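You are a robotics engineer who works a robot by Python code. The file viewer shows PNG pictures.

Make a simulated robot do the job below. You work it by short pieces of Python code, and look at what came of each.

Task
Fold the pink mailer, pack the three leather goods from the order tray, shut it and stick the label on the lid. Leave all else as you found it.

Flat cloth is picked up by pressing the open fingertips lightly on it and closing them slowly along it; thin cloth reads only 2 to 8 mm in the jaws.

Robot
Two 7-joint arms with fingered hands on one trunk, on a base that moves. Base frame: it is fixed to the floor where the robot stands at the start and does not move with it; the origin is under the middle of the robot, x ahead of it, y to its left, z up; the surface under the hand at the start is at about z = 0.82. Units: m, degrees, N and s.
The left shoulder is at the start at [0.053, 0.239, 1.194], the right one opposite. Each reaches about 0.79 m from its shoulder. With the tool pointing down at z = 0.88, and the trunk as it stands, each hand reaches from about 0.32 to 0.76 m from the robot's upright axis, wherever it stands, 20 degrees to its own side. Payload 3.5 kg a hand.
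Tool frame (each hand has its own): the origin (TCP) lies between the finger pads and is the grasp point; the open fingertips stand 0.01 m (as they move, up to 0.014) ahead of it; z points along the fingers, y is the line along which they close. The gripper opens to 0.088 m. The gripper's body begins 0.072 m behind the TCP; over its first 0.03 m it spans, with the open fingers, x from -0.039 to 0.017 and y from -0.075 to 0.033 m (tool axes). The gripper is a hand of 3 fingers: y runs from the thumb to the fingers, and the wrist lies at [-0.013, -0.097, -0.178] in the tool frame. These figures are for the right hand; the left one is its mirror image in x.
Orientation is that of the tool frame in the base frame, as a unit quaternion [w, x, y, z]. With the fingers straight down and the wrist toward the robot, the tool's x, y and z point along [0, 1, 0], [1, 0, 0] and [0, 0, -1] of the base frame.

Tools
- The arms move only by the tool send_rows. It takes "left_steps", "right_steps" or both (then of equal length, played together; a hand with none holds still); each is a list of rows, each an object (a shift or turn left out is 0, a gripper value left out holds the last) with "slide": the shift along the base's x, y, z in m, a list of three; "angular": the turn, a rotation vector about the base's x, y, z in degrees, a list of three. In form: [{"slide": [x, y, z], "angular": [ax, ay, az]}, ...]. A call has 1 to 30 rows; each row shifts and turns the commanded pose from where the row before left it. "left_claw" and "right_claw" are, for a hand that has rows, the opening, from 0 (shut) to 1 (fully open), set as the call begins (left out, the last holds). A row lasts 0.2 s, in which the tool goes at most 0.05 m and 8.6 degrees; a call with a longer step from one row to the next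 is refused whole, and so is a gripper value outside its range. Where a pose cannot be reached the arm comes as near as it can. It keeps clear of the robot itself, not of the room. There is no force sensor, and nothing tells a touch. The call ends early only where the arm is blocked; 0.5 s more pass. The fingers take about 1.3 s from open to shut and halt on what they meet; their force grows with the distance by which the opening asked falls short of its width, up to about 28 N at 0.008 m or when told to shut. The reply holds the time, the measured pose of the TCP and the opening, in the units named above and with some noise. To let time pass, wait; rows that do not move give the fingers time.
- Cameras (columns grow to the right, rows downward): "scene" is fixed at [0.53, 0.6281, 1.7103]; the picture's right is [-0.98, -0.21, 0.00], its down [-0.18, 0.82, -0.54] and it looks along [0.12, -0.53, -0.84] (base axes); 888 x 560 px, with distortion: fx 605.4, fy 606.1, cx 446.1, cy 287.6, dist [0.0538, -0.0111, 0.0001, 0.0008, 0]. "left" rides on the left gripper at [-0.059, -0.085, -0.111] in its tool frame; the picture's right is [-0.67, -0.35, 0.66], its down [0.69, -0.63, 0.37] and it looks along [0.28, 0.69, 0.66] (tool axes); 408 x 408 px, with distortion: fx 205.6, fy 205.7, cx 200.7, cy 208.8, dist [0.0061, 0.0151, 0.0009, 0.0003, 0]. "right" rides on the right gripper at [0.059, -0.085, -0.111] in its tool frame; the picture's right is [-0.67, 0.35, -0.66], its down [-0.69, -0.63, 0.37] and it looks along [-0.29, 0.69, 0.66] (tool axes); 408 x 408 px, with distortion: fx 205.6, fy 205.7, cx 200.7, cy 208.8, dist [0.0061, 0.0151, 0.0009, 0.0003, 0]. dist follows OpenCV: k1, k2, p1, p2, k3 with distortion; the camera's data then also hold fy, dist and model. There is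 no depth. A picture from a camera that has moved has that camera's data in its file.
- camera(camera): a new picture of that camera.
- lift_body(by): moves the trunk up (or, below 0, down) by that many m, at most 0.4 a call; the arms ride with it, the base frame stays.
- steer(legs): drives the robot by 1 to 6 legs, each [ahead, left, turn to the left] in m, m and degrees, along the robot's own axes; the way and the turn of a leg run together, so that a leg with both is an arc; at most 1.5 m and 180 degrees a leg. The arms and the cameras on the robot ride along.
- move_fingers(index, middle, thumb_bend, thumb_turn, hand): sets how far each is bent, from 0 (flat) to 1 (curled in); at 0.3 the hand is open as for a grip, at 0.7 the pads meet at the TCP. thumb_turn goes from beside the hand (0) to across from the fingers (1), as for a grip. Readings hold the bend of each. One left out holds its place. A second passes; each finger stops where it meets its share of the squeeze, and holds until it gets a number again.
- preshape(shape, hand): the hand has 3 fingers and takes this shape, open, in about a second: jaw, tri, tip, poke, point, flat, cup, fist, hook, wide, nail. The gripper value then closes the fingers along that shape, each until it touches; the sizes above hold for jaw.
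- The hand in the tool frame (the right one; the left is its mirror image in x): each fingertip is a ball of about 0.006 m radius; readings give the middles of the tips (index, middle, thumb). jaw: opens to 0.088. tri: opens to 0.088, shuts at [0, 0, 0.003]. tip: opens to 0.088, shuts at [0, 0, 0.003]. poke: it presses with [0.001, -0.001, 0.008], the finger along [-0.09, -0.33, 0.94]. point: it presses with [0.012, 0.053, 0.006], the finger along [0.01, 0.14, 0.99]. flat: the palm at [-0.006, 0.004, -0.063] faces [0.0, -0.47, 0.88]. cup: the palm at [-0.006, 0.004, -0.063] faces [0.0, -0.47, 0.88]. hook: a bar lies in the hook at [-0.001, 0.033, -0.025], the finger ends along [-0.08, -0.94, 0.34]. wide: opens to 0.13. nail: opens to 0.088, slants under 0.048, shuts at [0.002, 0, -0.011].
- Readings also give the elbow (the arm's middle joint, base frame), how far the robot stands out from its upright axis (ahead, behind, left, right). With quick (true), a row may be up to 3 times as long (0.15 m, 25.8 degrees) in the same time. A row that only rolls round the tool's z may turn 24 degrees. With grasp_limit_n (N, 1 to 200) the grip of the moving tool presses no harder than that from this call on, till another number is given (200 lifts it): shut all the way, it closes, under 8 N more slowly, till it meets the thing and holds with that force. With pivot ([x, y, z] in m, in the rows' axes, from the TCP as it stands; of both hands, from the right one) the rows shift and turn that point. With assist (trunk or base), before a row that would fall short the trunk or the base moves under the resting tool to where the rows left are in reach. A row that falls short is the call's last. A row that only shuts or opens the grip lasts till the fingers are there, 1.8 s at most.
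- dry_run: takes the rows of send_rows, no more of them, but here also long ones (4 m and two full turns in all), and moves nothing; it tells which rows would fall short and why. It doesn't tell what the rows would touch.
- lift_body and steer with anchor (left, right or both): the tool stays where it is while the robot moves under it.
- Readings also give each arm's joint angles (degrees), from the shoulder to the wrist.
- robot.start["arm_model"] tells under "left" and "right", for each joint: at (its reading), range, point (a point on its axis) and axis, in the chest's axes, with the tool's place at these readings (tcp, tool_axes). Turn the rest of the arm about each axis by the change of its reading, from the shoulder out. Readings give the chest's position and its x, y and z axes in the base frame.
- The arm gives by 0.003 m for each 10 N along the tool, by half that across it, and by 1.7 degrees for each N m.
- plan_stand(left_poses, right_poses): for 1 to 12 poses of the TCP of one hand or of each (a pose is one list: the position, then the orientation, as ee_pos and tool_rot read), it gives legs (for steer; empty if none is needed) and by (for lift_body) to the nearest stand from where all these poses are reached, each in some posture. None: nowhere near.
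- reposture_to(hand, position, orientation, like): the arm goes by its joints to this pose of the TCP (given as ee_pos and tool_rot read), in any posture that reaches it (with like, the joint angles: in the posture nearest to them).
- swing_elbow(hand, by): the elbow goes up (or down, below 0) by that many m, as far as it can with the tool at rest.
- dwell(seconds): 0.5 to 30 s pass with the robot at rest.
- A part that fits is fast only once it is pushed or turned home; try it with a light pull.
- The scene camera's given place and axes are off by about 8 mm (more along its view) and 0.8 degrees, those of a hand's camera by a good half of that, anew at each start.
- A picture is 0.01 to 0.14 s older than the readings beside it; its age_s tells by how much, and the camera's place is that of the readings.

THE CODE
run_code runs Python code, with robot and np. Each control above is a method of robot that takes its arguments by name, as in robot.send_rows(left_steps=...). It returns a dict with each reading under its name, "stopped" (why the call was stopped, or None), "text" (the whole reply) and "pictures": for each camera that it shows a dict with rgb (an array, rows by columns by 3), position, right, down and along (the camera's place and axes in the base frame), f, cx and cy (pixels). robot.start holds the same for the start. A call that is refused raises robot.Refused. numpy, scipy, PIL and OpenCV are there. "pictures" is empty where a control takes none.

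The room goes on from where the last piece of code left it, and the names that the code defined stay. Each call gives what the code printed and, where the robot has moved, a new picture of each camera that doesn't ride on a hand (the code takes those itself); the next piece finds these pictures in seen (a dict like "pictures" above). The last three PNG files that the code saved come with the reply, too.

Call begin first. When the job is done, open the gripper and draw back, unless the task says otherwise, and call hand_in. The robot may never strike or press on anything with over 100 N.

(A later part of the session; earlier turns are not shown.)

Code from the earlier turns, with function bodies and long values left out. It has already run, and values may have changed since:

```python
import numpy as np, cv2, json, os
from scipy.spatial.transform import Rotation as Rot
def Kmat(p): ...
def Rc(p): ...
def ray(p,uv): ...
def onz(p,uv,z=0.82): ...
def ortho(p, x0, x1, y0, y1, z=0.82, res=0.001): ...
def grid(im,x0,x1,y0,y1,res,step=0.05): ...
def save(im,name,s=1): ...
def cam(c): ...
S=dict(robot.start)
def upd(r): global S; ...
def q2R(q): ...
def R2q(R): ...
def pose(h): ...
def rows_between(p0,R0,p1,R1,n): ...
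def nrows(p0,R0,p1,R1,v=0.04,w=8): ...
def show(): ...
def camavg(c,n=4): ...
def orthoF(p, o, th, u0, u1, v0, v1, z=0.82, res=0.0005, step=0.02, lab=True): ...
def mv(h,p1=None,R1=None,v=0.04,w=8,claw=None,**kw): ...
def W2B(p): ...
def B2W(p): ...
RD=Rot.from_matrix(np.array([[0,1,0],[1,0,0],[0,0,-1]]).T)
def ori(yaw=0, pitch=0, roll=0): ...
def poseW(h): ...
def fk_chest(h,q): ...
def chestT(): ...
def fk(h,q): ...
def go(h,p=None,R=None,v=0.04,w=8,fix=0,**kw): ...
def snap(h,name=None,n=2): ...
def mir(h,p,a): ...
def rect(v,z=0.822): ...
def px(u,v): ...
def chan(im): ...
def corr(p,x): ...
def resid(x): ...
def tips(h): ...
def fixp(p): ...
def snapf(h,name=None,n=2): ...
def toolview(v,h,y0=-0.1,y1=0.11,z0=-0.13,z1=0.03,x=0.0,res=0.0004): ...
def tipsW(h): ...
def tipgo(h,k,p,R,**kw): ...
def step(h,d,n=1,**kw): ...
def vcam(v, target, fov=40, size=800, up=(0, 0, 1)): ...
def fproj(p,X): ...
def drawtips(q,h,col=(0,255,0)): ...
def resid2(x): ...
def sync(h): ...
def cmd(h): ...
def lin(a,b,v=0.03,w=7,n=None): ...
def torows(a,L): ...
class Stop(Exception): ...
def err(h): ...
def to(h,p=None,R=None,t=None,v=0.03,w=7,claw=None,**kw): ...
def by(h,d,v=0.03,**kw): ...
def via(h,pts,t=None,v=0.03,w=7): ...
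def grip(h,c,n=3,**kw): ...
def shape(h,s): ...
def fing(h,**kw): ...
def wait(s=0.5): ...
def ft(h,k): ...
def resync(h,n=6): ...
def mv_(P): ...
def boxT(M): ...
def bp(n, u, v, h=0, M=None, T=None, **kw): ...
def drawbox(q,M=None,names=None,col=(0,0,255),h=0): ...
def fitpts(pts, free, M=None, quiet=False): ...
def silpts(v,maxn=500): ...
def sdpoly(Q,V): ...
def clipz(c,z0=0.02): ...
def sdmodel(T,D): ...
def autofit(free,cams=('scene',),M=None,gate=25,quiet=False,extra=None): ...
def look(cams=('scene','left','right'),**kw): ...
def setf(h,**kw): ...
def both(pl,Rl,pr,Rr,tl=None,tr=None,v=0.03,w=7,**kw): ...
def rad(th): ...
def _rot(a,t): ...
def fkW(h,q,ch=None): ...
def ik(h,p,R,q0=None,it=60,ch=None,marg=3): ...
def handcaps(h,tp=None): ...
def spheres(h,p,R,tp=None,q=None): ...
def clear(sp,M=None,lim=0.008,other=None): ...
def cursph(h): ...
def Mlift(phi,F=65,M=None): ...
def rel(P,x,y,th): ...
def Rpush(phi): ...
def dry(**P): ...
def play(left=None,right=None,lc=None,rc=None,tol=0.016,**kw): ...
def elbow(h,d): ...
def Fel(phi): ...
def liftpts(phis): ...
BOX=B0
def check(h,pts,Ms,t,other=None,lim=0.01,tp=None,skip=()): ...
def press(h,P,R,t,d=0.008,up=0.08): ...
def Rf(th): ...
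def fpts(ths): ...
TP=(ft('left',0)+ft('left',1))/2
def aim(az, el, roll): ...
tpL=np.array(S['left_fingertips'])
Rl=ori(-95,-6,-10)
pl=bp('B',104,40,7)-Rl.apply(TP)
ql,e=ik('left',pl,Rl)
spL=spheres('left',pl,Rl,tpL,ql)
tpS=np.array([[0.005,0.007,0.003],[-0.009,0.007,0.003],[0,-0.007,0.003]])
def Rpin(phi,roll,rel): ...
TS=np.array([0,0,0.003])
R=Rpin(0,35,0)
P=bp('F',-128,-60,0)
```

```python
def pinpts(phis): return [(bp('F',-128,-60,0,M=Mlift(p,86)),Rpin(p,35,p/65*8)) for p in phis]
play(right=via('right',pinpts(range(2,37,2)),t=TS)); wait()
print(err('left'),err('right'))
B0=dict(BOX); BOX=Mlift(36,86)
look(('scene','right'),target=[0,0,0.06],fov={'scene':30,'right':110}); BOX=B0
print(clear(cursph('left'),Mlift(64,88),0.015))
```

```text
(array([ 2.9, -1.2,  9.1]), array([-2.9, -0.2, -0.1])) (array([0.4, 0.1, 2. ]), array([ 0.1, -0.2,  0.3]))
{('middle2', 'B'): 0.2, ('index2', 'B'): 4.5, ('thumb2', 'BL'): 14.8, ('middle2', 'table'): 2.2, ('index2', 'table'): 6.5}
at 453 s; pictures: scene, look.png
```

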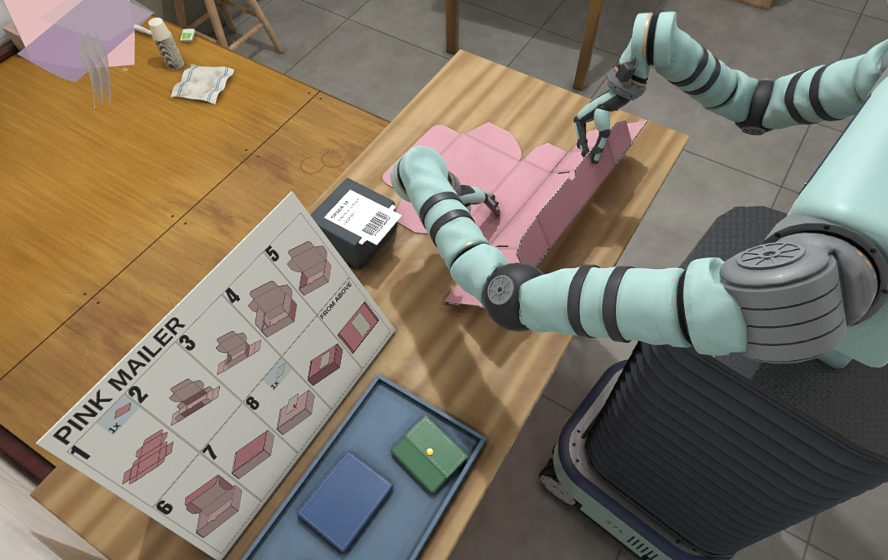

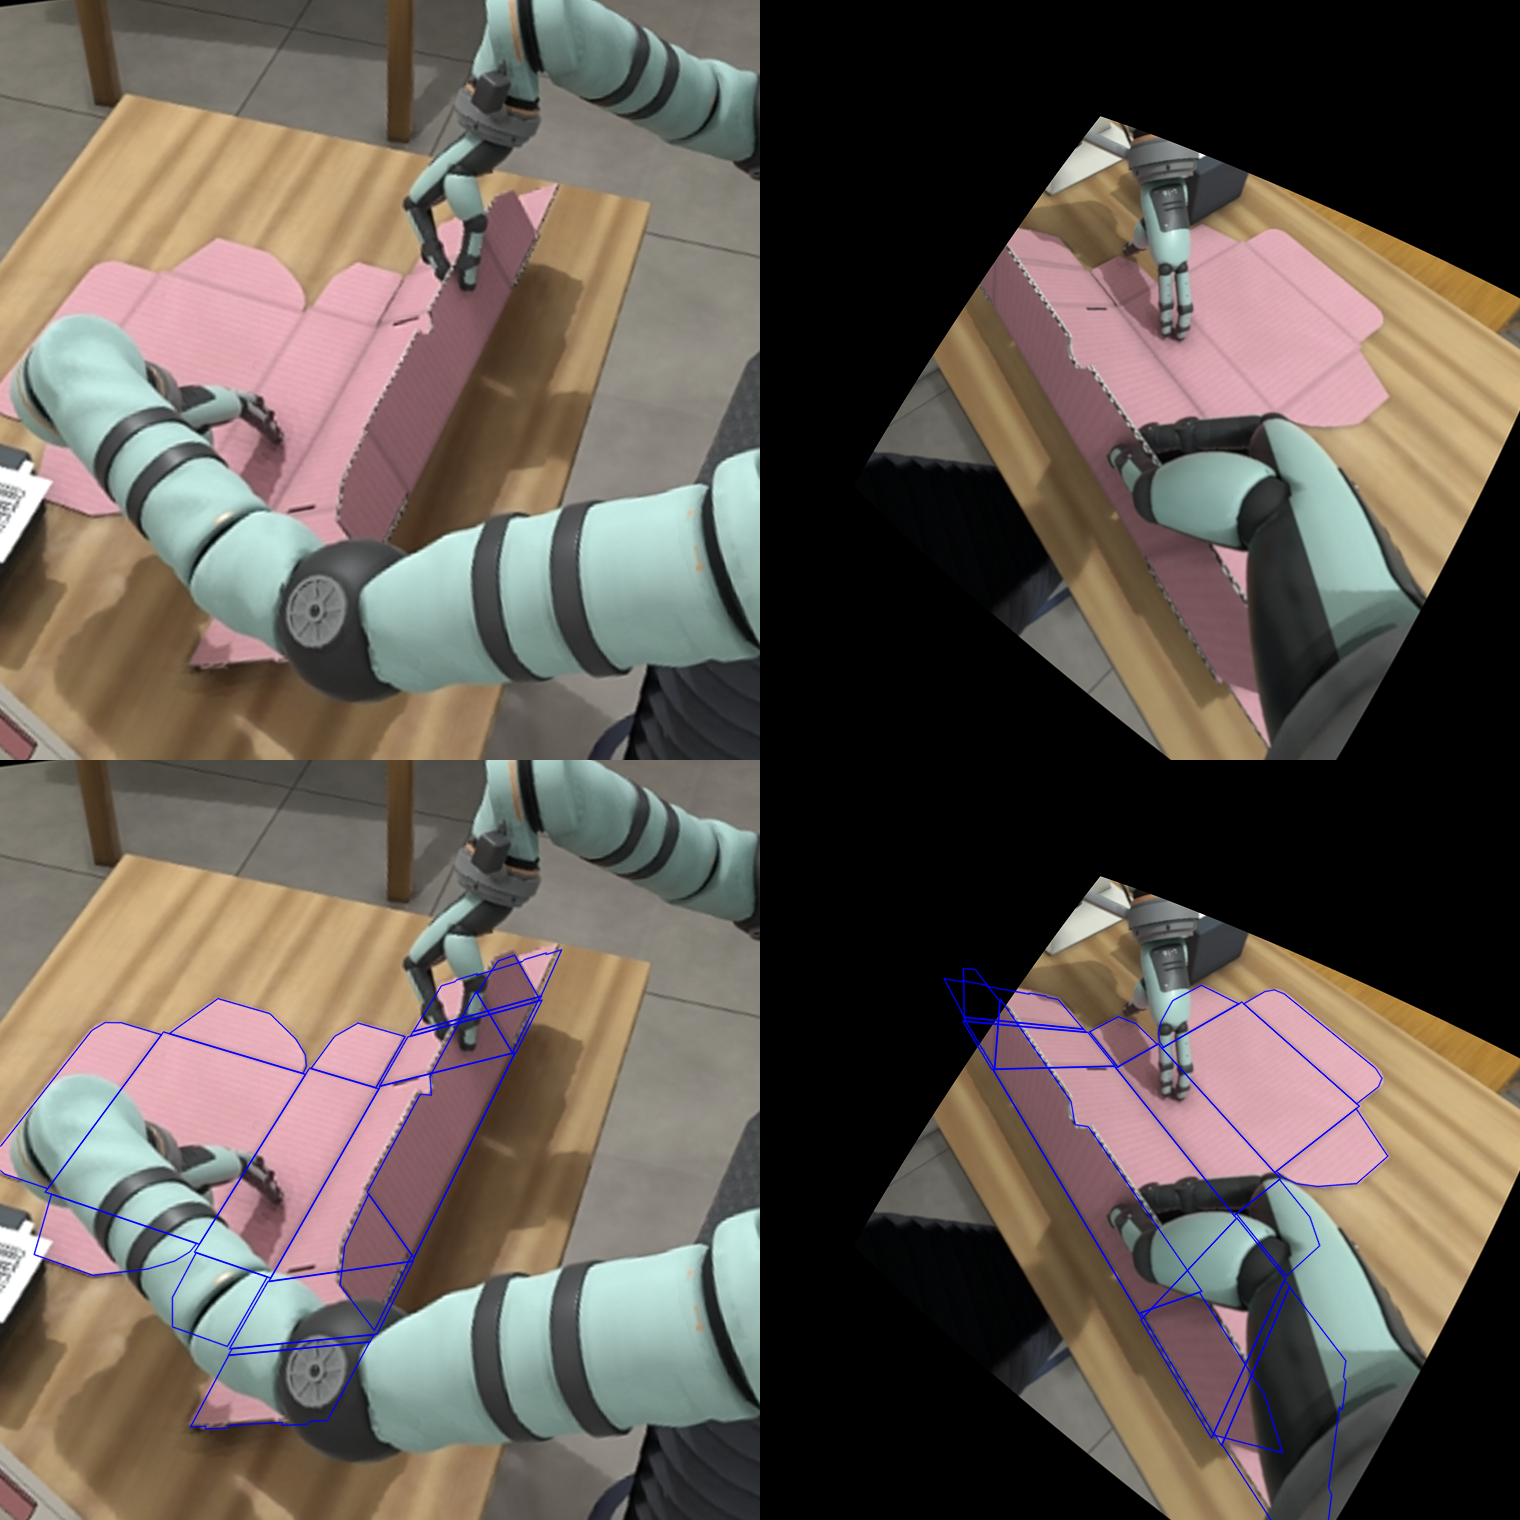

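```python
for phi in(66,70,74): print(phi,{k:v for k,v in clear(cursph('left'),Mlift(phi,88),0.015).items() if k[0][-1]!='2'})
play(right=via('right',pinpts(range(38,70,2)),t=TS)); wait(1)
print(err('left'),err('right'))
B0=dict(BOX); BOX=Mlift(68,86)
look(('scene','right'),target=[0,0,0.06],fov={'scene':30,'right':110},name='a.png'); BOX=B0
play(right=via('right',pinpts(range(66,41,-3)),t=TS)); wait(0.5)
print(err('left'),err('right'))
by('left',[0,0,0.025],v=0.005)
B0=dict(BOX); BOX=Mlift(42,86)
look(('scene','right'),target=[0,0,0.06],fov={'scene':30,'right':110}); BOX=B0
```

```text
66 {}
70 {('cam', 'FL'): 9.6}
74 {('cam', 'FL'): 2.2}
(array([ 2.3, -1.2,  9.8]), array([-2.8, -0.4, -0.1])) (array([-0.4, -0.2,  0.4]), array([ 0.1, -0.7,  0.3]))
(array([ 4. , -0.8,  9.8]), array([-2.9, -0.3,  0. ])) (array([-0.4,  1.5,  0.5]), array([ 0.1, -0.4,  0.2]))
at 462 s; pictures: scene, a.png, look.png
```

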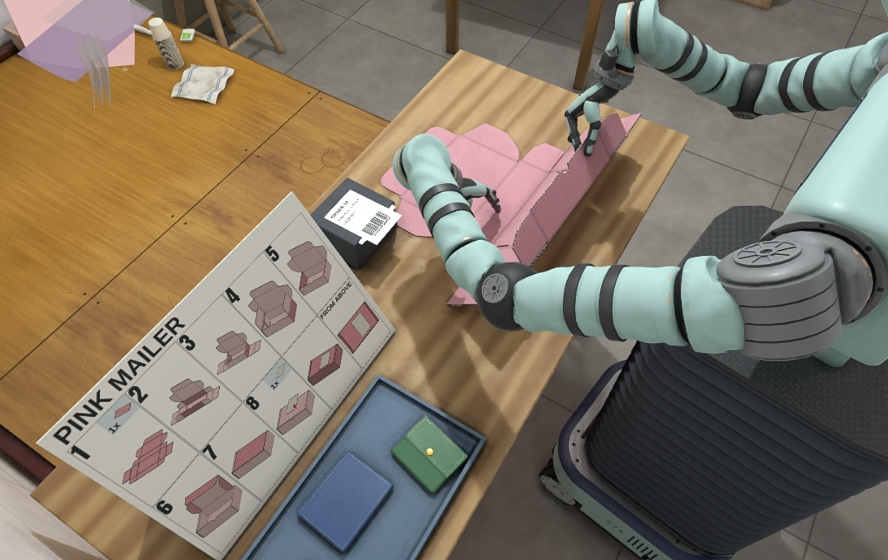

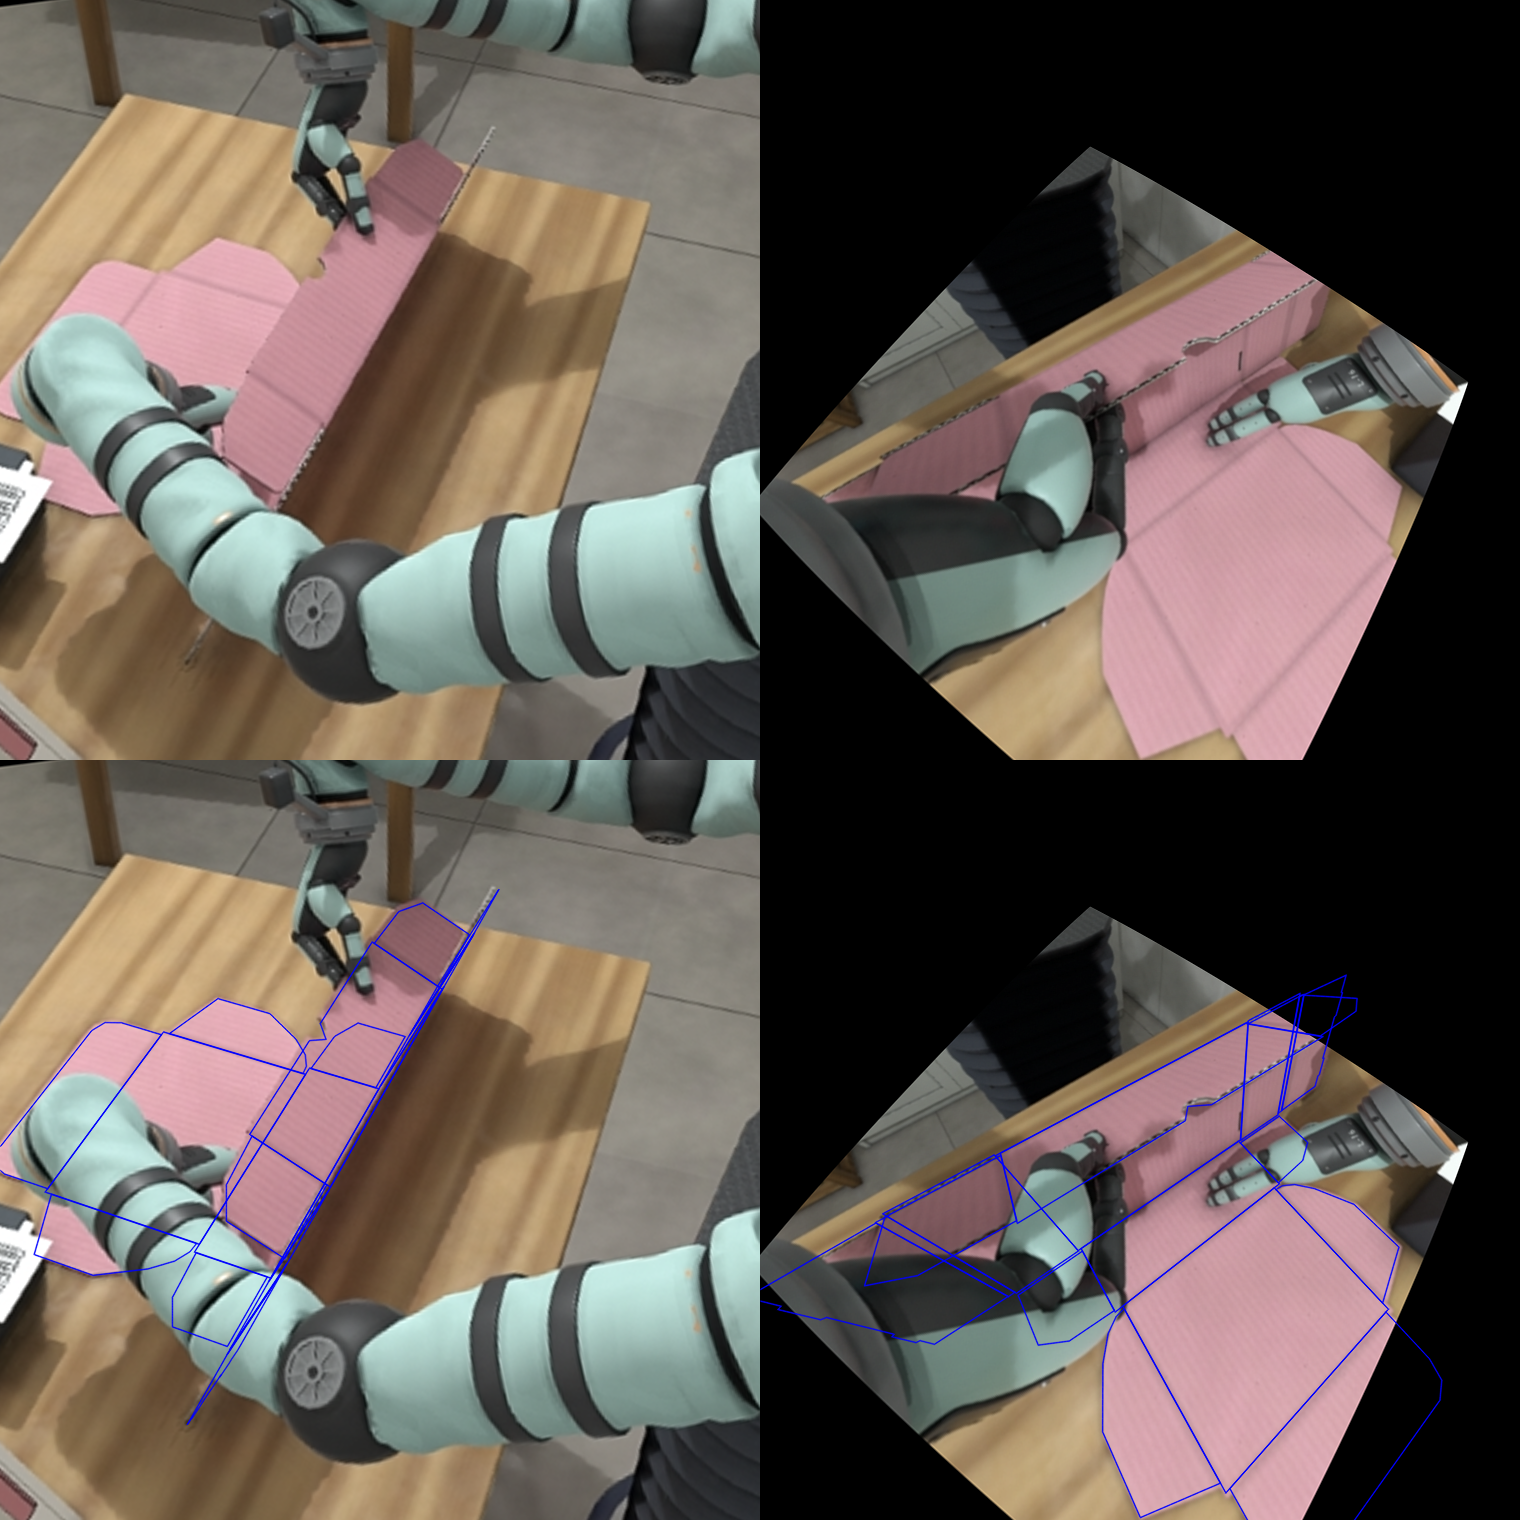

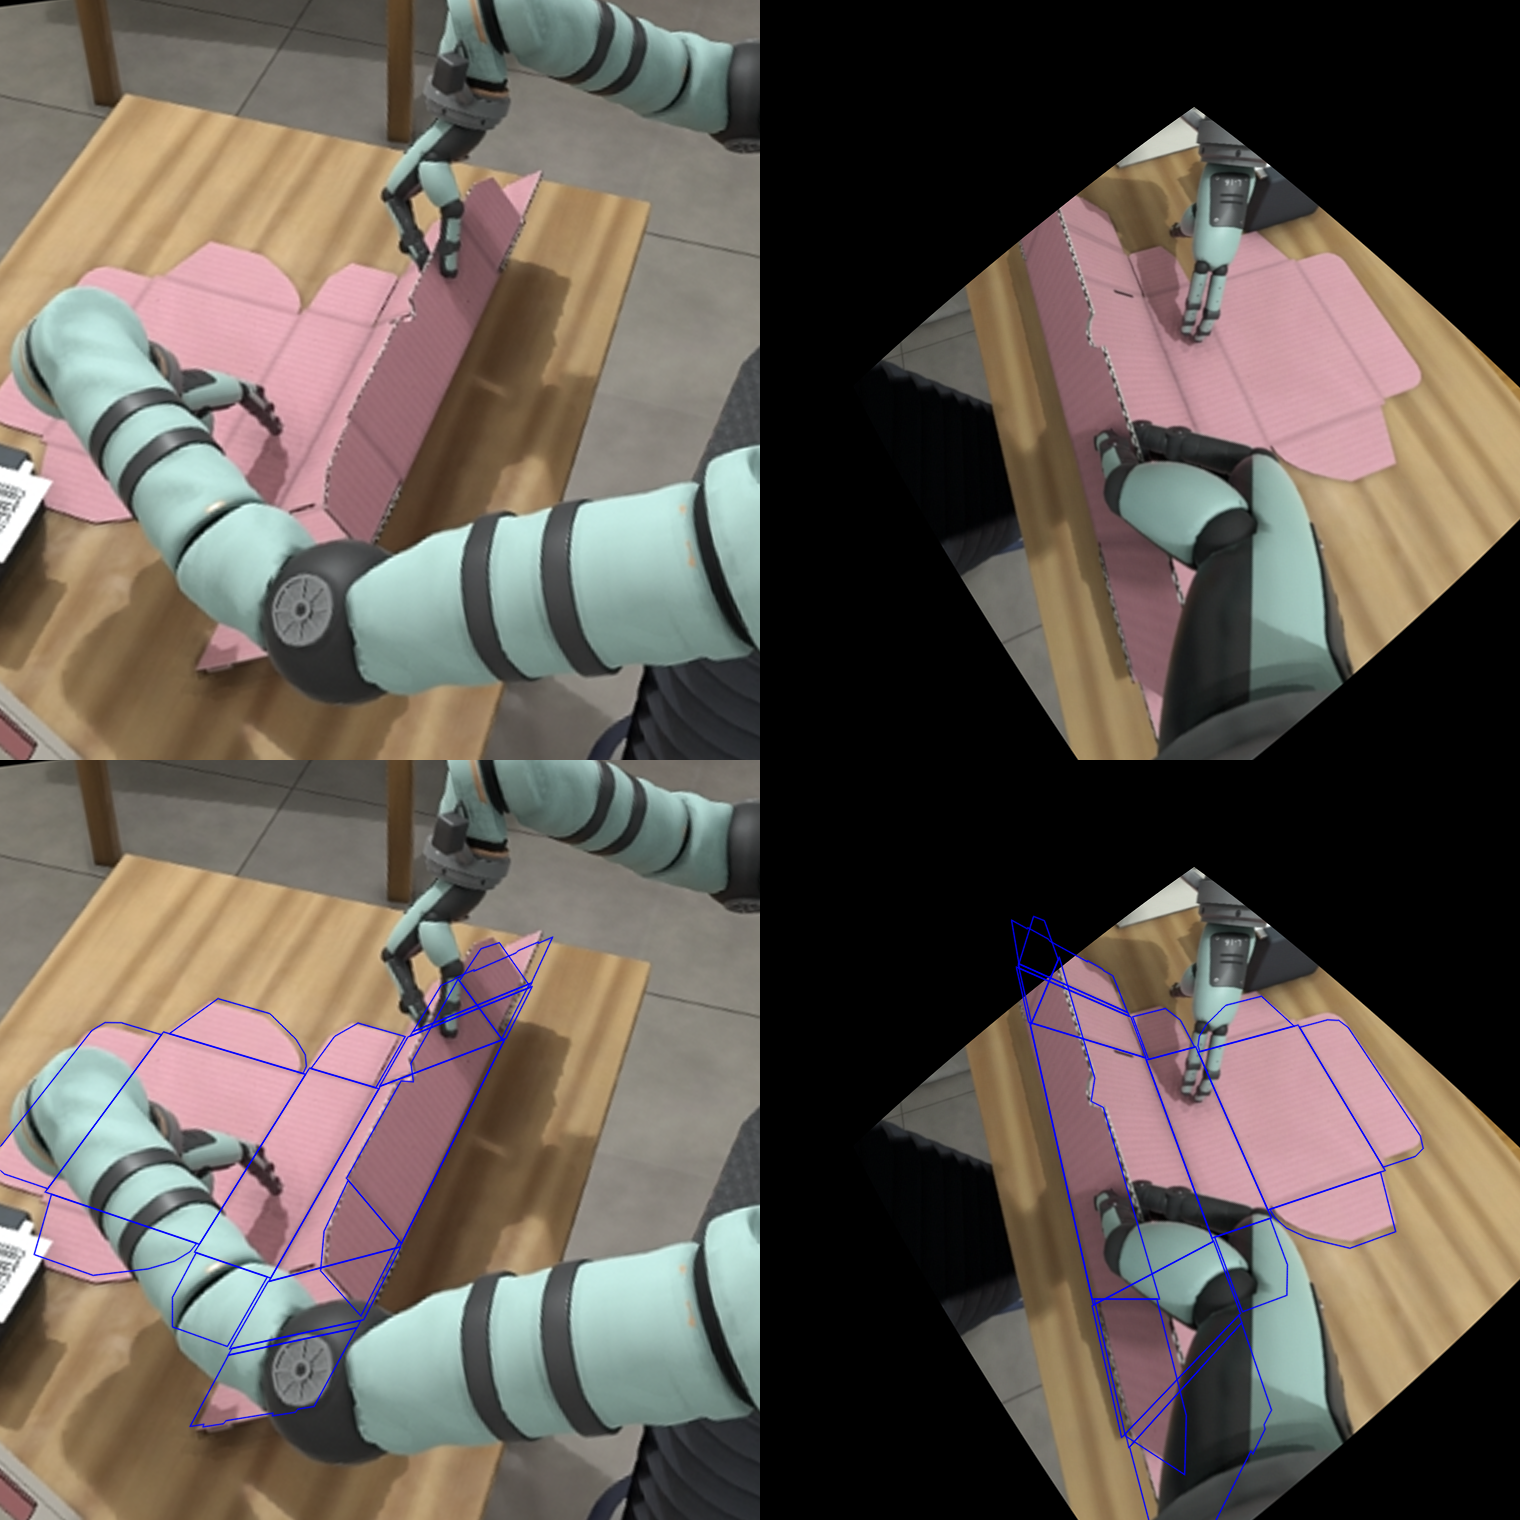

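```python
by('left',[0.0,0.03,0.10]); to('left',[-0.02,0.30,0.17],ori(-50,0,0))
play(right=via('right',pinpts(list(range(39,0,-3))+[0]),t=TS)); wait(1)
print(err('right'))
BOX.update(B=42,F=86)
look()
BOX.update(autofit(['u','v','yaw','B','lid','T'],('scene','left','right'))); look(new=False)
```

```text
(array([-0.5,  1.5, -1.5]), array([-0.2, -0.1,  0.2]))
{'u': -0.0367, 'v': 0.0069, 'yaw': 5.0, 'B': 33.0, 'lid': -0.8, 'T': 2.6} sig [0.2 0.1 0.  0.4 0.7 1.1] n 1243 med 0.67 in2mm 0.81
at 470 s; pictures: scene, look.png
```

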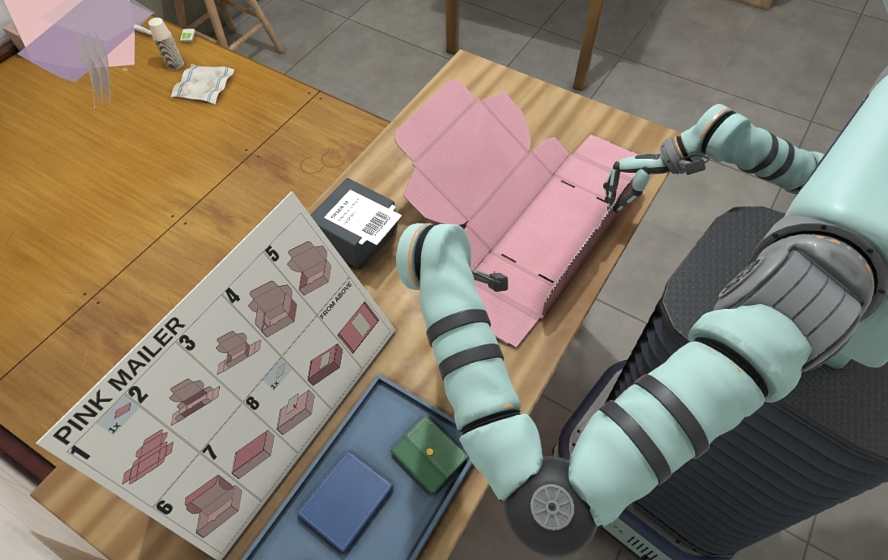

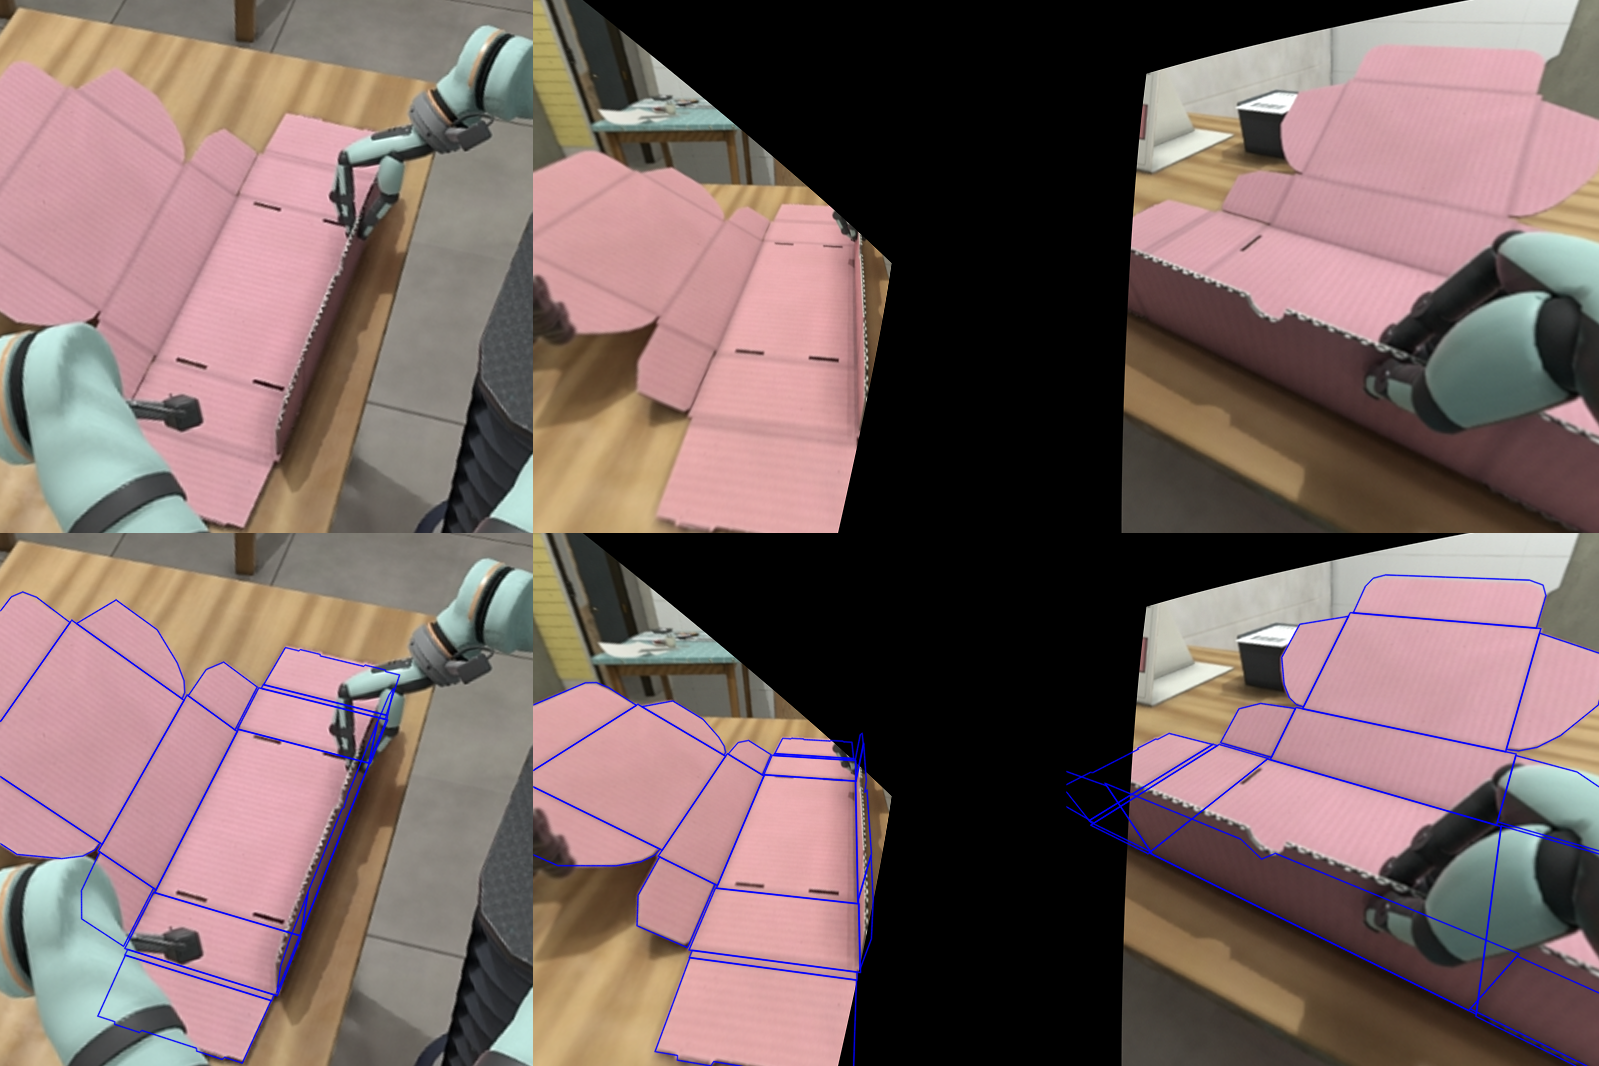

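```python
BOX.update(F=90,lid=0,T=0)
tpP=np.array([[0.0107,0.0545,-0.0004],[-0.0082,-0.0056,-0.0462],[0.0204,0.0331,-0.0195]])
def search(Mb,ths=(33,60,90,130)):
    for th in ths:
        M={**Mb,'B':th,'lid':6 if th>40 else 0}; P=bp('lid',168,-85,-7,M=M); res=[]
        for azr in(100,112,124):
            for el in(10,22):
                for ro in(60,90,110):
                    R=aim(azr+Mb['yaw'],el,ro); p=P-R.apply(tpP[0]); q,e=ik('right',p,R,[45,30,-30,60,140,-90,20],it=60)
                    if e>0.002: continue
                    c={k:v for k,v in clear(spheres('right',p,R,tpP,q),M,0.012).items() if k!=('index2','lid')}
                    res.append((min(c.values()) if c else 12,azr,el,ro,q.round().tolist(),c))
        res.sort(key=lambda r:-r[0]); print(th,P.round(3),len(res))
        for r_ in res[:4]: print('   ',r_)
for Mb in [{**BOX,'u':-0.01,'v':-0.02,'yaw':-25},{**BOX,'u':-0.01,'v':-0.02,'yaw':-38}]:
    print(Mb); search(Mb)
```

```text
{'u': -0.01, 'v': -0.02, 'yaw': -25, 'F': 90, 'B': 33.0, 'lid': 0, 'T': 0, 'DL': 0, 'DR': 0}
33 [ 0.096 -0.163  0.046] 13
    (-4.6, 100, 10, 110, [29.0, 36.0, -23.0, 61.0, 153.0, -82.0, 32.0], {('middle3', 'BR'): 9.0, ('middle1', 'BR'): 11.3, ('thumb2', 'lid'): 1.0, ('middle1', 'DR'): -0.5, ('middle2', 'DR'): 0.5, ('palm', 'DR'): 5.0, ('thumb0', 'DR'): -3.4, ('thumb1', 'DR'): -4.6, ('thumb2', 'DR'): -3.7, ('index2', 'DR'): 7.7, ('middle3', 'DR'): 0.5})
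    (-5.4, 100, 10, 90, [30.0, 33.0, -20.0, 58.0, 149.0, -85.0, 14.0], {('middle3', 'BR'): 8.6, ('thumb2', 'lid'): 2.3, ('index1', 'lid'): 9.4, ('middle1', 'DR'): 6.0, ('middle2', 'DR'): 7.0, ('palm', 'DR'): 1.4, ('index1', 'DR'): 8.1, ('thumb0', 'DR'): -2.5, ('thumb1', 'DR'): -5.4, ('thumb2', 'DR'): -3.2, ('index2', 'DR'): 5.9, ('middle3', 'DR'): 6.7})
    (-6.7, 112, 10, 60, [50.0, 27.0, -18.0, 22.0, 153.0, -114.0, -16.0], {('thumb2', 'lid'): 2.5, ('index1', 'lid'): 2.0, ('palm', 'DR'): 2.0, ('index1', 'DR'): 1.9, ('thumb1', 'DR'): -5.6, ('thumb0', 'DR'): -2.1, ('thumb2', 'DR'): -6.7, ('index2', 'DR'): 2.8})
    (-7.0, 112, 22, 110, [40.0, 39.0, -31.0, 55.0, 151.0, -93.0, 40.0], {('thumb2', 'lid'): -1.1, ('index1', 'lid'): 10.2, ('thumb1', 'lid'): 9.5, ('middle1', 'DR'): -5.1, ('middle2', 'DR'): -5.5, ('palm', 'DR'): -7.0, ('index1', 'DR'): 6.9, ('thumb0', 'DR'): -3.9, ('thumb1', 'DR'): -1.5, ('thumb2', 'DR'): -1.6, ('index2', 'DR'): 7.7, ('middle3', 'DR'): -6.8})
60 [ 0.067 -0.15   0.081] 18
    (7.2, 124, 10, 110, [44.0, 30.0, -18.0, 42.0, 161.0, -124.0, 49.0], {('thumb2', 'lid'): 7.6, ('thumb1', 'DR'): 11.7, ('thumb2', 'DR'): 7.2, ('middle3', 'DR'): 8.8, ('middle1', 'DR'): 12.0})
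    (4.8, 124, 10, 90, [47.0, 29.0, -20.0, 36.0, 161.0, -125.0, 27.0], {('thumb2', 'lid'): 6.0, ('thumb2', 'DR'): 4.8, ('thumb1', 'DR'): 10.3})
    (3.0, 124, 10, 60, [51.0, 28.0, -23.0, 29.0, 161.0, -125.0, -6.0], {('thumb2', 'lid'): 6.0, ('thumb2', 'DR'): 3.0, ('thumb1', 'DR'): 9.8})
    (1.4, 124, 22, 110, [45.0, 41.0, -35.0, 57.0, 159.0, -105.0, 45.0], {('thumb2', 'lid'): 3.2, ('thumb1', 'lid'): 11.3, ('middle1', 'DR'): 7.7, ('middle2', 'DR'): 8.7, ('thumb1', 'DR'): 6.3, ('thumb0', 'DR'): 10.8, ('thumb2', 'DR'): 3.2, ('middle3', 'DR'): 1.4})
90 [ 0.025 -0.13   0.096] 18
    (12, 124, 10, 90, [36.0, 37.0, -27.0, 63.0, 161.0, -107.0, 26.0], {})
    (11.7, 124, 22, 90, [37.0, 43.0, -30.0, 73.0, 151.0, -99.0, 31.0], {('thumb2', 'lid'): 11.9, ('thumb2', 'DR'): 11.7})
    (10.5, 124, 10, 110, [34.0, 37.0, -26.0, 66.0, 161.0, -106.0, 47.0], {('middle2', 'DR'): 11.5, ('middle3', 'DR'): 10.7, ('middle1', 'DR'): 10.5})
    (9.6, 124, 10, 60, [37.0, 34.0, -22.0, 60.0, 156.0, -110.0, -1.0], {('thumb2', 'lid'): 11.5, ('thumb2', 'DR'): 9.6})
130 [-0.031 -0.104  0.076] 18
    (12, 124, 22, 60, [28.0, 40.0, -25.0, 86.0, 139.0, -95.0, 6.0], {})
    (12, 124, 22, 90, [28.0, 44.0, -30.0, 88.0, 144.0, -89.0, 31.0], {})
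    (11.3, 124, 22, 110, [28.0, 47.0, -34.0, 90.0, 146.0, -85.0, 48.0], {('middle1', 'DR'): 11.3})
    (10.3, 112, 22, 60, [19.0, 42.0, -22.0, 97.0, 129.0, -79.0, 8.0], {('middle2', 'DR'): 11.3, ('middle3', 'DR'): 11.3, ('middle1', 'DR'): 10.3})
{'u': -0.01, 'v': -0.02, 'yaw': -38, 'F': 90, 'B': 33.0, 'lid': 0, 'T': 0, 'DL': 0, 'DR': 0}
33 [ 0.061 -0.183  0.046] 18
    (-4.6, 100, 10, 110, [12.0, 39.0, -17.0, 84.0, 142.0, -60.0, 31.0], {('middle3', 'BR'): 9.0, ('middle1', 'BR'): 11.3, ('thumb2', 'lid'): 1.0, ('middle1', 'DR'): -0.5, ('middle2', 'DR'): 0.5, ('palm', 'DR'): 5.0, ('thumb0', 'DR'): -3.4, ('thumb1', 'DR'): -4.6, ('thumb2', 'DR'): -3.7, ('index2', 'DR'): 7.7, ('middle3', 'DR'): 0.5})
    (-4.7, 124, 10, 110, [32.0, 38.0, -24.0, 54.0, 161.0, -101.0, 36.0], {('thumb2', 'lid'): -3.0, ('thumb1', 'lid'): 9.3, ('middle1', 'DR'): 9.7, ('middle2', 'DR'): 10.7, ('thumb0', 'DR'): -0.6, ('thumb1', 'DR'): -2.7, ('thumb2', 'DR'): -4.7, ('index2', 'DR'): 11.7, ('middle3', 'DR'): 4.5})
    (-5.0, 124, 10, 60, [36.0, 33.0, -17.0, 46.0, 153.0, -107.0, -11.0], {('thumb2', 'lid'): 1.5, ('index1', 'lid'): 3.8, ('palm', 'DR'): 8.5, ('index1', 'DR'): 4.7, ('thumb1', 'DR'): -1.0, ('thumb0', 'DR'): 5.6, ('thumb2', 'DR'): -5.0, ('index2', 'DR'): 5.9})
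    (-5.4, 100, 10, 90, [13.0, 36.0, -14.0, 82.0, 138.0, -64.0, 15.0], {('middle3', 'BR'): 8.6, ('thumb2', 'lid'): 2.3, ('index1', 'lid'): 9.4, ('middle1', 'DR'): 6.0, ('middle2', 'DR'): 7.0, ('palm', 'DR'): 1.4, ('index1', 'DR'): 8.1, ('thumb0', 'DR'): -2.5, ('thumb1', 'DR'): -5.4, ('thumb2', 'DR'): -3.2, ('index2', 'DR'): 5.9, ('middle3', 'DR'): 6.7})
60 [ 0.036 -0.164  0.081] 18
    (7.2, 124, 10, 110, [26.0, 43.0, -25.0, 73.0, 158.0, -89.0, 39.0], {('thumb2', 'lid'): 7.6, ('thumb1', 'DR'): 11.7, ('thumb2', 'DR'): 7.2, ('middle3', 'DR'): 8.8, ('middle1', 'DR'): 12.0})
    (4.8, 124, 10, 90, [27.0, 40.0, -22.0, 70.0, 155.0, -93.0, 22.0], {('thumb2', 'lid'): 6.0, ('thumb2', 'DR'): 4.8, ('thumb1', 'DR'): 10.3})
    (3.0, 124, 10, 60, [28.0, 37.0, -17.0, 68.0, 150.0, -97.0, -4.0], {('thumb2', 'lid'): 6.0, ('thumb2', 'DR'): 3.0, ('thumb1', 'DR'): 9.8})
    (1.4, 124, 22, 110, [28.0, 50.0, -28.0, 82.0, 148.0, -82.0, 46.0], {('thumb2', 'lid'): 3.2, ('thumb1', 'lid'): 11.3, ('middle1', 'DR'): 7.7, ('middle2', 'DR'): 8.7, ('thumb1', 'DR'): 6.3, ('thumb0', 'DR'): 10.8, ('thumb2', 'DR'): 3.2, ('middle3', 'DR'): 1.4})
90 [-0.001 -0.135  0.096] 18
    (12, 124, 10, 90, [20.0, 42.0, -21.0, 86.0, 149.0, -84.0, 24.0], {})
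    (11.7, 124, 22, 90, [23.0, 49.0, -25.0, 94.0, 139.0, -78.0, 34.0], {('thumb2', 'lid'): 11.9, ('thumb2', 'DR'): 11.7})
    (10.5, 124, 10, 110, [19.0, 45.0, -24.0, 88.0, 153.0, -80.0, 40.0], {('middle2', 'DR'): 11.5, ('middle3', 'DR'): 10.7, ('middle1', 'DR'): 10.5})
    (9.6, 124, 10, 60, [21.0, 38.0, -16.0, 83.0, 144.0, -88.0, -1.0], {('thumb2', 'lid'): 11.5, ('thumb2', 'DR'): 9.6})
130 [-0.049 -0.097  0.076] 18
    (12, 124, 22, 60, [16.0, 42.0, -22.0, 102.0, 126.0, -76.0, 10.0], {})
    (12, 124, 22, 90, [16.0, 47.0, -27.0, 104.0, 130.0, -70.0, 34.0], {})
    (11.3, 124, 22, 110, [16.0, 50.0, -30.0, 106.0, 132.0, -64.0, 51.0], {('middle1', 'DR'): 11.3})
    (10.3, 112, 22, 60, [8.0, 43.0, -21.0, 112.0, 112.0, -62.0, 15.0], {('middle2', 'DR'): 11.3, ('middle3', 'DR'): 11.3, ('middle1', 'DR'): 10.3})
at 470 s; pictures: none, as the robot has not moved
```

```python
tpO=np.array([[0.0058,0.048,0.002],[-0.0085,0.0679,-0.0009],[0.002,-0.066,-0.007]])
def search(Mb,tp,ths=(33,60,90,130)):
    for azr in(108,118,128):
        for el in(8,16):
            for ro in(70,90,110):
                R=aim(azr+Mb['yaw'],el,ro); q=[25,40,-25,70,150,-90,25]; out=[]; worst=(12,None); ok=True
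                for th in ths:
                    M={**Mb,'B':th,'lid':6 if th>40 else 0}; P=bp('lid',168,-85,-7,M=M)
                    p=P-R.apply(tp[0]); q,e=ik('right',p,R,q,it=60)
                    if e>0.002: ok=False; break
                    c={k:v for k,v in clear(spheres('right',p,R,tp,q),M,0.012).items() if k!=('index2','lid')}
                    out.append(min([(v,k) for k,v in c.items()]) if c else None)
                    if th==33: q0=q.round()
                if ok: print(azr,el,ro,q0,out)
Mb={**BOX,'u':-0.01,'v':-0.02,'yaw':-33}
search(Mb,tpO)
tpL2=tpL.copy(); tpL2[2]=[-0.0128,0.0266,-0.0208]
for tp_,a,uv in[(tpL,(-65,-4,0),(-15,55)),(tpL2,(-65,10,0),(-15,55)),(tpL2,(-55,10,0),(-10,55)),(tpL2,(-55,5,0),(-10,60))]:
    R=ori(a[0]+Mb['yaw'],a[1],a[2]); p=bp('floor',*uv,7,M=Mb)-R.apply(TP); q,e=ik('left',p,R); sp=spheres('left',p,R,tp_,q)
    print(a,q.round(),round(e,4),{k:v for k,v in clear(sp,{**Mb,'B':132,'lid':10},0.015).items() if k[0] not in('index2','middle2')})
```

```text
108 8 70 [ 28.  32. -14.  59. 147. -89.  -3.] [(-0.6, ('thumb2', 'BR')), (11.4, ('index2', 'DR')), None, (5.1, ('middle2', 'lid'))]
108 8 90 [ 27.  34. -18.  60. 151. -87.  14.] [(6.6, ('palm', 'DR')), (11.9, ('index2', 'DR')), (11.7, ('middle2', 'lid')), (-2.0, ('middle2', 'lid'))]
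108 8 110 [ 27.  37. -22.  62. 156. -84.  31.] [(9.9, ('wr2', 'table')), None, (5.8, ('middle2', 'lid')), (-6.5, ('middle2', 'lid'))]
108 16 70 [ 27.  36. -16.  67. 139. -84.   4.] [(-10.1, ('palm', 'DR')), (11.3, ('index2', 'DR')), None, (4.5, ('middle2', 'lid'))]
108 16 90 [ 27.  39. -20.  68. 143. -81.  20.] [(-4.4, ('palm', 'DR')), (11.9, ('index2', 'DR')), None, (-2.3, ('middle2', 'lid'))]
108 16 110 [ 27.  41. -24.  70. 148. -77.  37.] [(0.2, ('palm', 'DR')), (11.9, ('index2', 'DR')), (6.6, ('middle2', 'lid')), (-6.5, ('middle2', 'lid'))]
118 8 70 [  39.   31.  -18.   41.  155. -107.   -3.] [(4.9, ('index1', 'lid')), None, None, (3.1, ('middle2', 'lid'))]
118 8 90 [  38.   33.  -23.   42.  160. -105.   15.] [(10.9, ('index2', 'DR')), None, (9.1, ('middle2', 'lid')), (-3.8, ('middle2', 'lid'))]
118 8 110 [  36.   33.  -22.   45.  161. -104.   35.] [(10.8, ('wr2', 'table')), None, (3.7, ('middle2', 'lid')), (-6.9, ('middle2', 'lid'))]
118 16 70 [  37.   35.  -20.   52.  147. -100.    2.] [(-3.5, ('palm', 'DR')), None, None, (2.6, ('middle2', 'lid'))]
118 16 90 [ 36.  37. -24.  53. 152. -97.  20.] [(1.3, ('palm', 'DR')), None, (10.1, ('middle2', 'lid')), (-3.8, ('middle2', 'lid'))]
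118 16 110 [ 36.  39. -29.  56. 156. -94.  37.] [(5.2, ('palm', 'DR')), None, (5.0, ('middle2', 'lid')), (-6.0, ('middle2', 'lid'))]
128 16 70 [  50.   30.  -24.   27.  156. -119.   -1.] [(1.8, ('palm', 'DR')), None, (10.1, ('middle2', 'lid')), (0.4, ('middle2', 'lid'))]
128 16 90 [  49.   32.  -29.   30.  161. -118.   18.] [(7.7, ('palm', 'DR')), None, (7.5, ('middle2', 'lid')), (-5.6, ('middle2', 'lid'))]
128 16 110 [  46.   33.  -28.   35.  161. -117.   40.] [(10.2, ('thumb0', 'DR')), None, (3.2, ('middle2', 'lid')), (-6.6, ('middle2', 'lid'))]
(-65, -4, 0) [ 44.  35. -40.  87. 106. -92. -31.] 0.0 {('thumb1', 'FL'): -7.8, ('thumb2', 'FL'): -7.0, ('thumb0', 'FL'): -7.1, ('palm', 'lid'): -6.0, ('middle1', 'lid'): 4.3, ('middle1', 'DL'): 13.3, ('cam', 'DL'): 14.6, ('flange', 'DL'): -10.8, ('palm', 'DL'): -14.4, ('thumb0', 'DL'): 3.0, ('wrist', 'DL'): 12.0, ('wr2', 'DL'): -15.8, ('thumb2', 'SL'): 14.2}
(-65, 10, 0) [ 38.  32. -33.  80. 114. -89. -46.] 0.0 {('thumb2', 'floor'): 12.6, ('thumb1', 'floor'): 12.7, ('thumb1', 'F'): 11.7, ('palm', 'F'): 8.7, ('thumb0', 'F'): 7.5, ('thumb1', 'FL'): 9.4, ('palm', 'FL'): 5.5, ('thumb0', 'FL'): -2.3, ('palm', 'lid'): 10.6, ('flange', 'DL'): -8.7, ('palm', 'DL'): 8.2, ('wr2', 'DL'): -11.5, ('wrist', 'DL'): 10.1, ('thumb2', 'table'): 14.6, ('thumb1', 'table'): 14.7}
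(-55, 10, 0) [ 33.  34. -32.  88. 106. -80. -38.] 0.0001 {('thumb2', 'floor'): 12.6, ('thumb1', 'floor'): 12.7, ('thumb1', 'F'): 3.5, ('thumb2', 'F'): 15.0, ('palm', 'F'): 0.5, ('thumb0', 'F'): -1.5, ('thumb1', 'FL'): 3.3, ('palm', 'FL'): 0.2, ('thumb0', 'FL'): -11.1, ('palm', 'lid'): 12.6, ('flange', 'DL'): -10.1, ('palm', 'DL'): 12.6, ('wr2', 'DL'): -13.1, ('wrist', 'DL'): 8.6, ('thumb2', 'table'): 14.6, ('thumb1', 'table'): 14.7}
(-55, 5, 0) [ 36.  35. -34.  89. 103. -82. -33.] 0.0 {('thumb1', 'F'): 6.0, ('palm', 'F'): 7.1, ('thumb0', 'F'): 1.0, ('thumb1', 'FL'): 5.1, ('palm', 'FL'): 7.6, ('thumb0', 'FL'): -6.1, ('palm', 'lid'): 7.2, ('middle1', 'lid'): 12.4, ('middle1', 'DL'): 13.1, ('flange', 'DL'): -18.3, ('palm', 'DL'): 5.8, ('wrist', 'DL'): 7.7, ('wr2', 'DL'): -19.7}
at 470 s; pictures: none, as the robot has not moved
```

```python
for yaw in(-30,):
  Mb={**BOX,'u':-0.01,'v':-0.02,'yaw':yaw}
  for a,uv in[((-75,12,0),(-10,85)),((-80,15,0),(-15,85)),((-80,18,0),(-15,80)),((-72,15,0),(0,85)),((-80,15,0),(-25,80))]:
    R=ori(a[0]+Mb['yaw'],a[1],a[2]); p=bp('floor',*uv,7,M=Mb)-R.apply(TP); q,e=ik('left',p,R); sp=spheres('left',p,R,tpL2,q)
    print(a,uv,q.round(),round(e,4),{k:v for k,v in clear(sp,{**Mb,'B':132,'lid':10},0.012).items() if k[0] not in('index2','middle2')})
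# path for turning the box with the pinch
def moveM(M0,M1,n): return [{**M0,**{k:M0[k]+(M1[k]-M0[k])*i/n for k in('u','v','yaw')}} for i in range(1,n+1)]
def carry(h,M0,M1,n=20,lift=0.0):
    p0,R0=cmd(h); L=[]
    for i,M in enumerate(moveM(M0,M1,n)):
        Q=Rot.from_euler('z',M['yaw']-M0['yaw'],degrees=True)
        L.append((Q.apply(p0-[M0['u'],M0['v'],0])+[M['u'],M['v'],lift*min(1,(i+1)/3,(n-1-i)/3)],Q*R0))
    return L
print(dry(right=carry('right',BOX,Mb,20,0.003)))
```

```text
(-75, 12, 0) (-10, 85) [ 44.  31. -32.  65. 124. -99. -56.] 0.0 {('thumb2', 'floor'): 11.6, ('palm', 'DL'): 1.5, ('middle1', 'DL'): 9.1, ('thumb2', 'SL'): 11.2, ('thumb1', 'SL'): 10.8}
(-80, 15, 0) (-15, 85) [  46.   28.  -32.   57.  129. -105.  -61.] 0.0001 {('thumb2', 'floor'): 10.3, ('palm', 'DL'): 4.8, ('middle1', 'DL'): 11.9, ('thumb2', 'SL'): 8.9, ('thumb1', 'SL'): 7.9, ('thumb2', 'table'): 10.9, ('thumb1', 'table'): 9.9}
(-80, 18, 0) (-15, 80) [  46.   27.  -31.   55.  132. -106.  -63.] 0.0 {('thumb2', 'floor'): 7.1, ('palm', 'DL'): 7.9, ('thumb2', 'SL'): 5.9, ('thumb1', 'SL'): 4.9, ('thumb2', 'table'): 7.9, ('thumb1', 'table'): 6.9}
(-72, 15, 0) (0, 85) [ 43.  29. -30.  63. 124. -97. -58.] 0.0 {('thumb2', 'floor'): 9.4, ('palm', 'DL'): 1.6, ('middle1', 'DL'): 7.0, ('thumb2', 'SL'): 8.9, ('thumb1', 'SL'): 7.9, ('thumb2', 'table'): 10.9, ('thumb1', 'table'): 9.9}
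(-80, 15, 0) (-25, 80) [  44.   30.  -32.   62.  129. -104.  -60.] 0.0 {('thumb2', 'floor'): 9.2, ('palm', 'DL'): 9.7, ('thumb2', 'SL'): 8.9, ('thumb1', 'SL'): 7.9, ('thumb2', 'table'): 10.9, ('thumb1', 'table'): 9.9}
every row is in reach
right fingertips at the last pose, as now bent (base frame): [[0.411, -0.115, 0.878], [0.4, -0.123, 0.868], [0.403, -0.109, 0.877]]
at 470 s; pictures: scene
```

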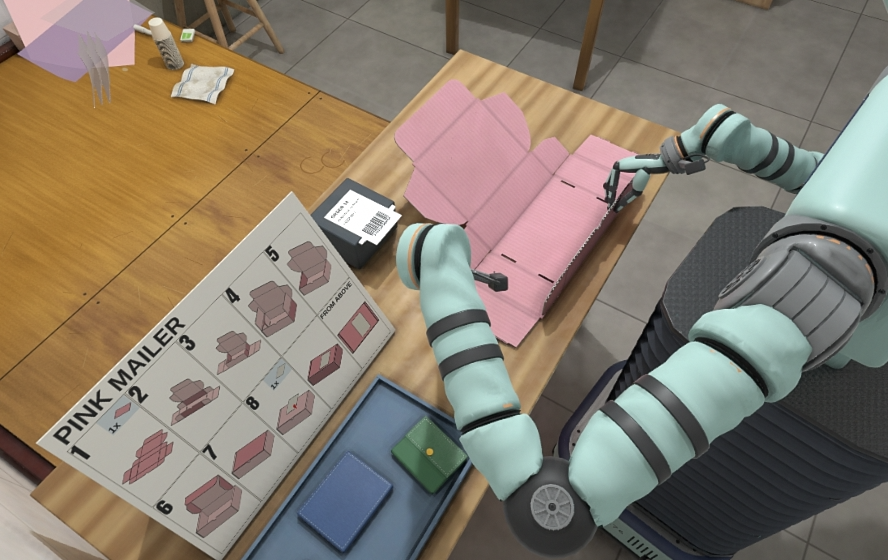

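```python
Mb={**BOX,'u':-0.012,'v':-0.03,'yaw':-30}
play(right=carry('right',BOX,Mb,20,0.002)); wait()
BOX.update(Mb)
grip('right',0.45,4); by('right',[0,-0.02,0.07],v=0.015)
to('right',[-0.10,-0.30,0.13],ori(40,10,20)); wait()
look()
BOX.update(autofit(['u','v','yaw','B','lid','F'],('scene','left','right'))); look(new=False)
```

```text
right hand would fall short: row 5 (row 5: the arm would meet the robot's body; short by 0.007 m and 0.0 degrees; the last pose is in reach with the trunk moved by 0.05 m; with assist the robot looks for a place from which the rows are in reach)
right fingertips at the last pose, as now bent (base frame): [[0.407, -0.16, 0.948], [0.398, -0.167, 0.94], [0.376, -0.118, 0.946]]
Traceback (most recent call last):
  File "code56", line 5, in <module>
    grip('right',0.45,4); by('right',[0,-0.02,0.07],v=0.015)
                          ~~^^^^^^^^^^^^^^^^^^^^^^^^^^^^^^^^
  File "code40", line 11, in play
    if 'every row is in reach' not in t: print(t); raise Stop('dry run')
                                                   ^^^^^^^^^^^^^^^^^^^^^
Stop: dry run
at 477 s; pictures: scene
```

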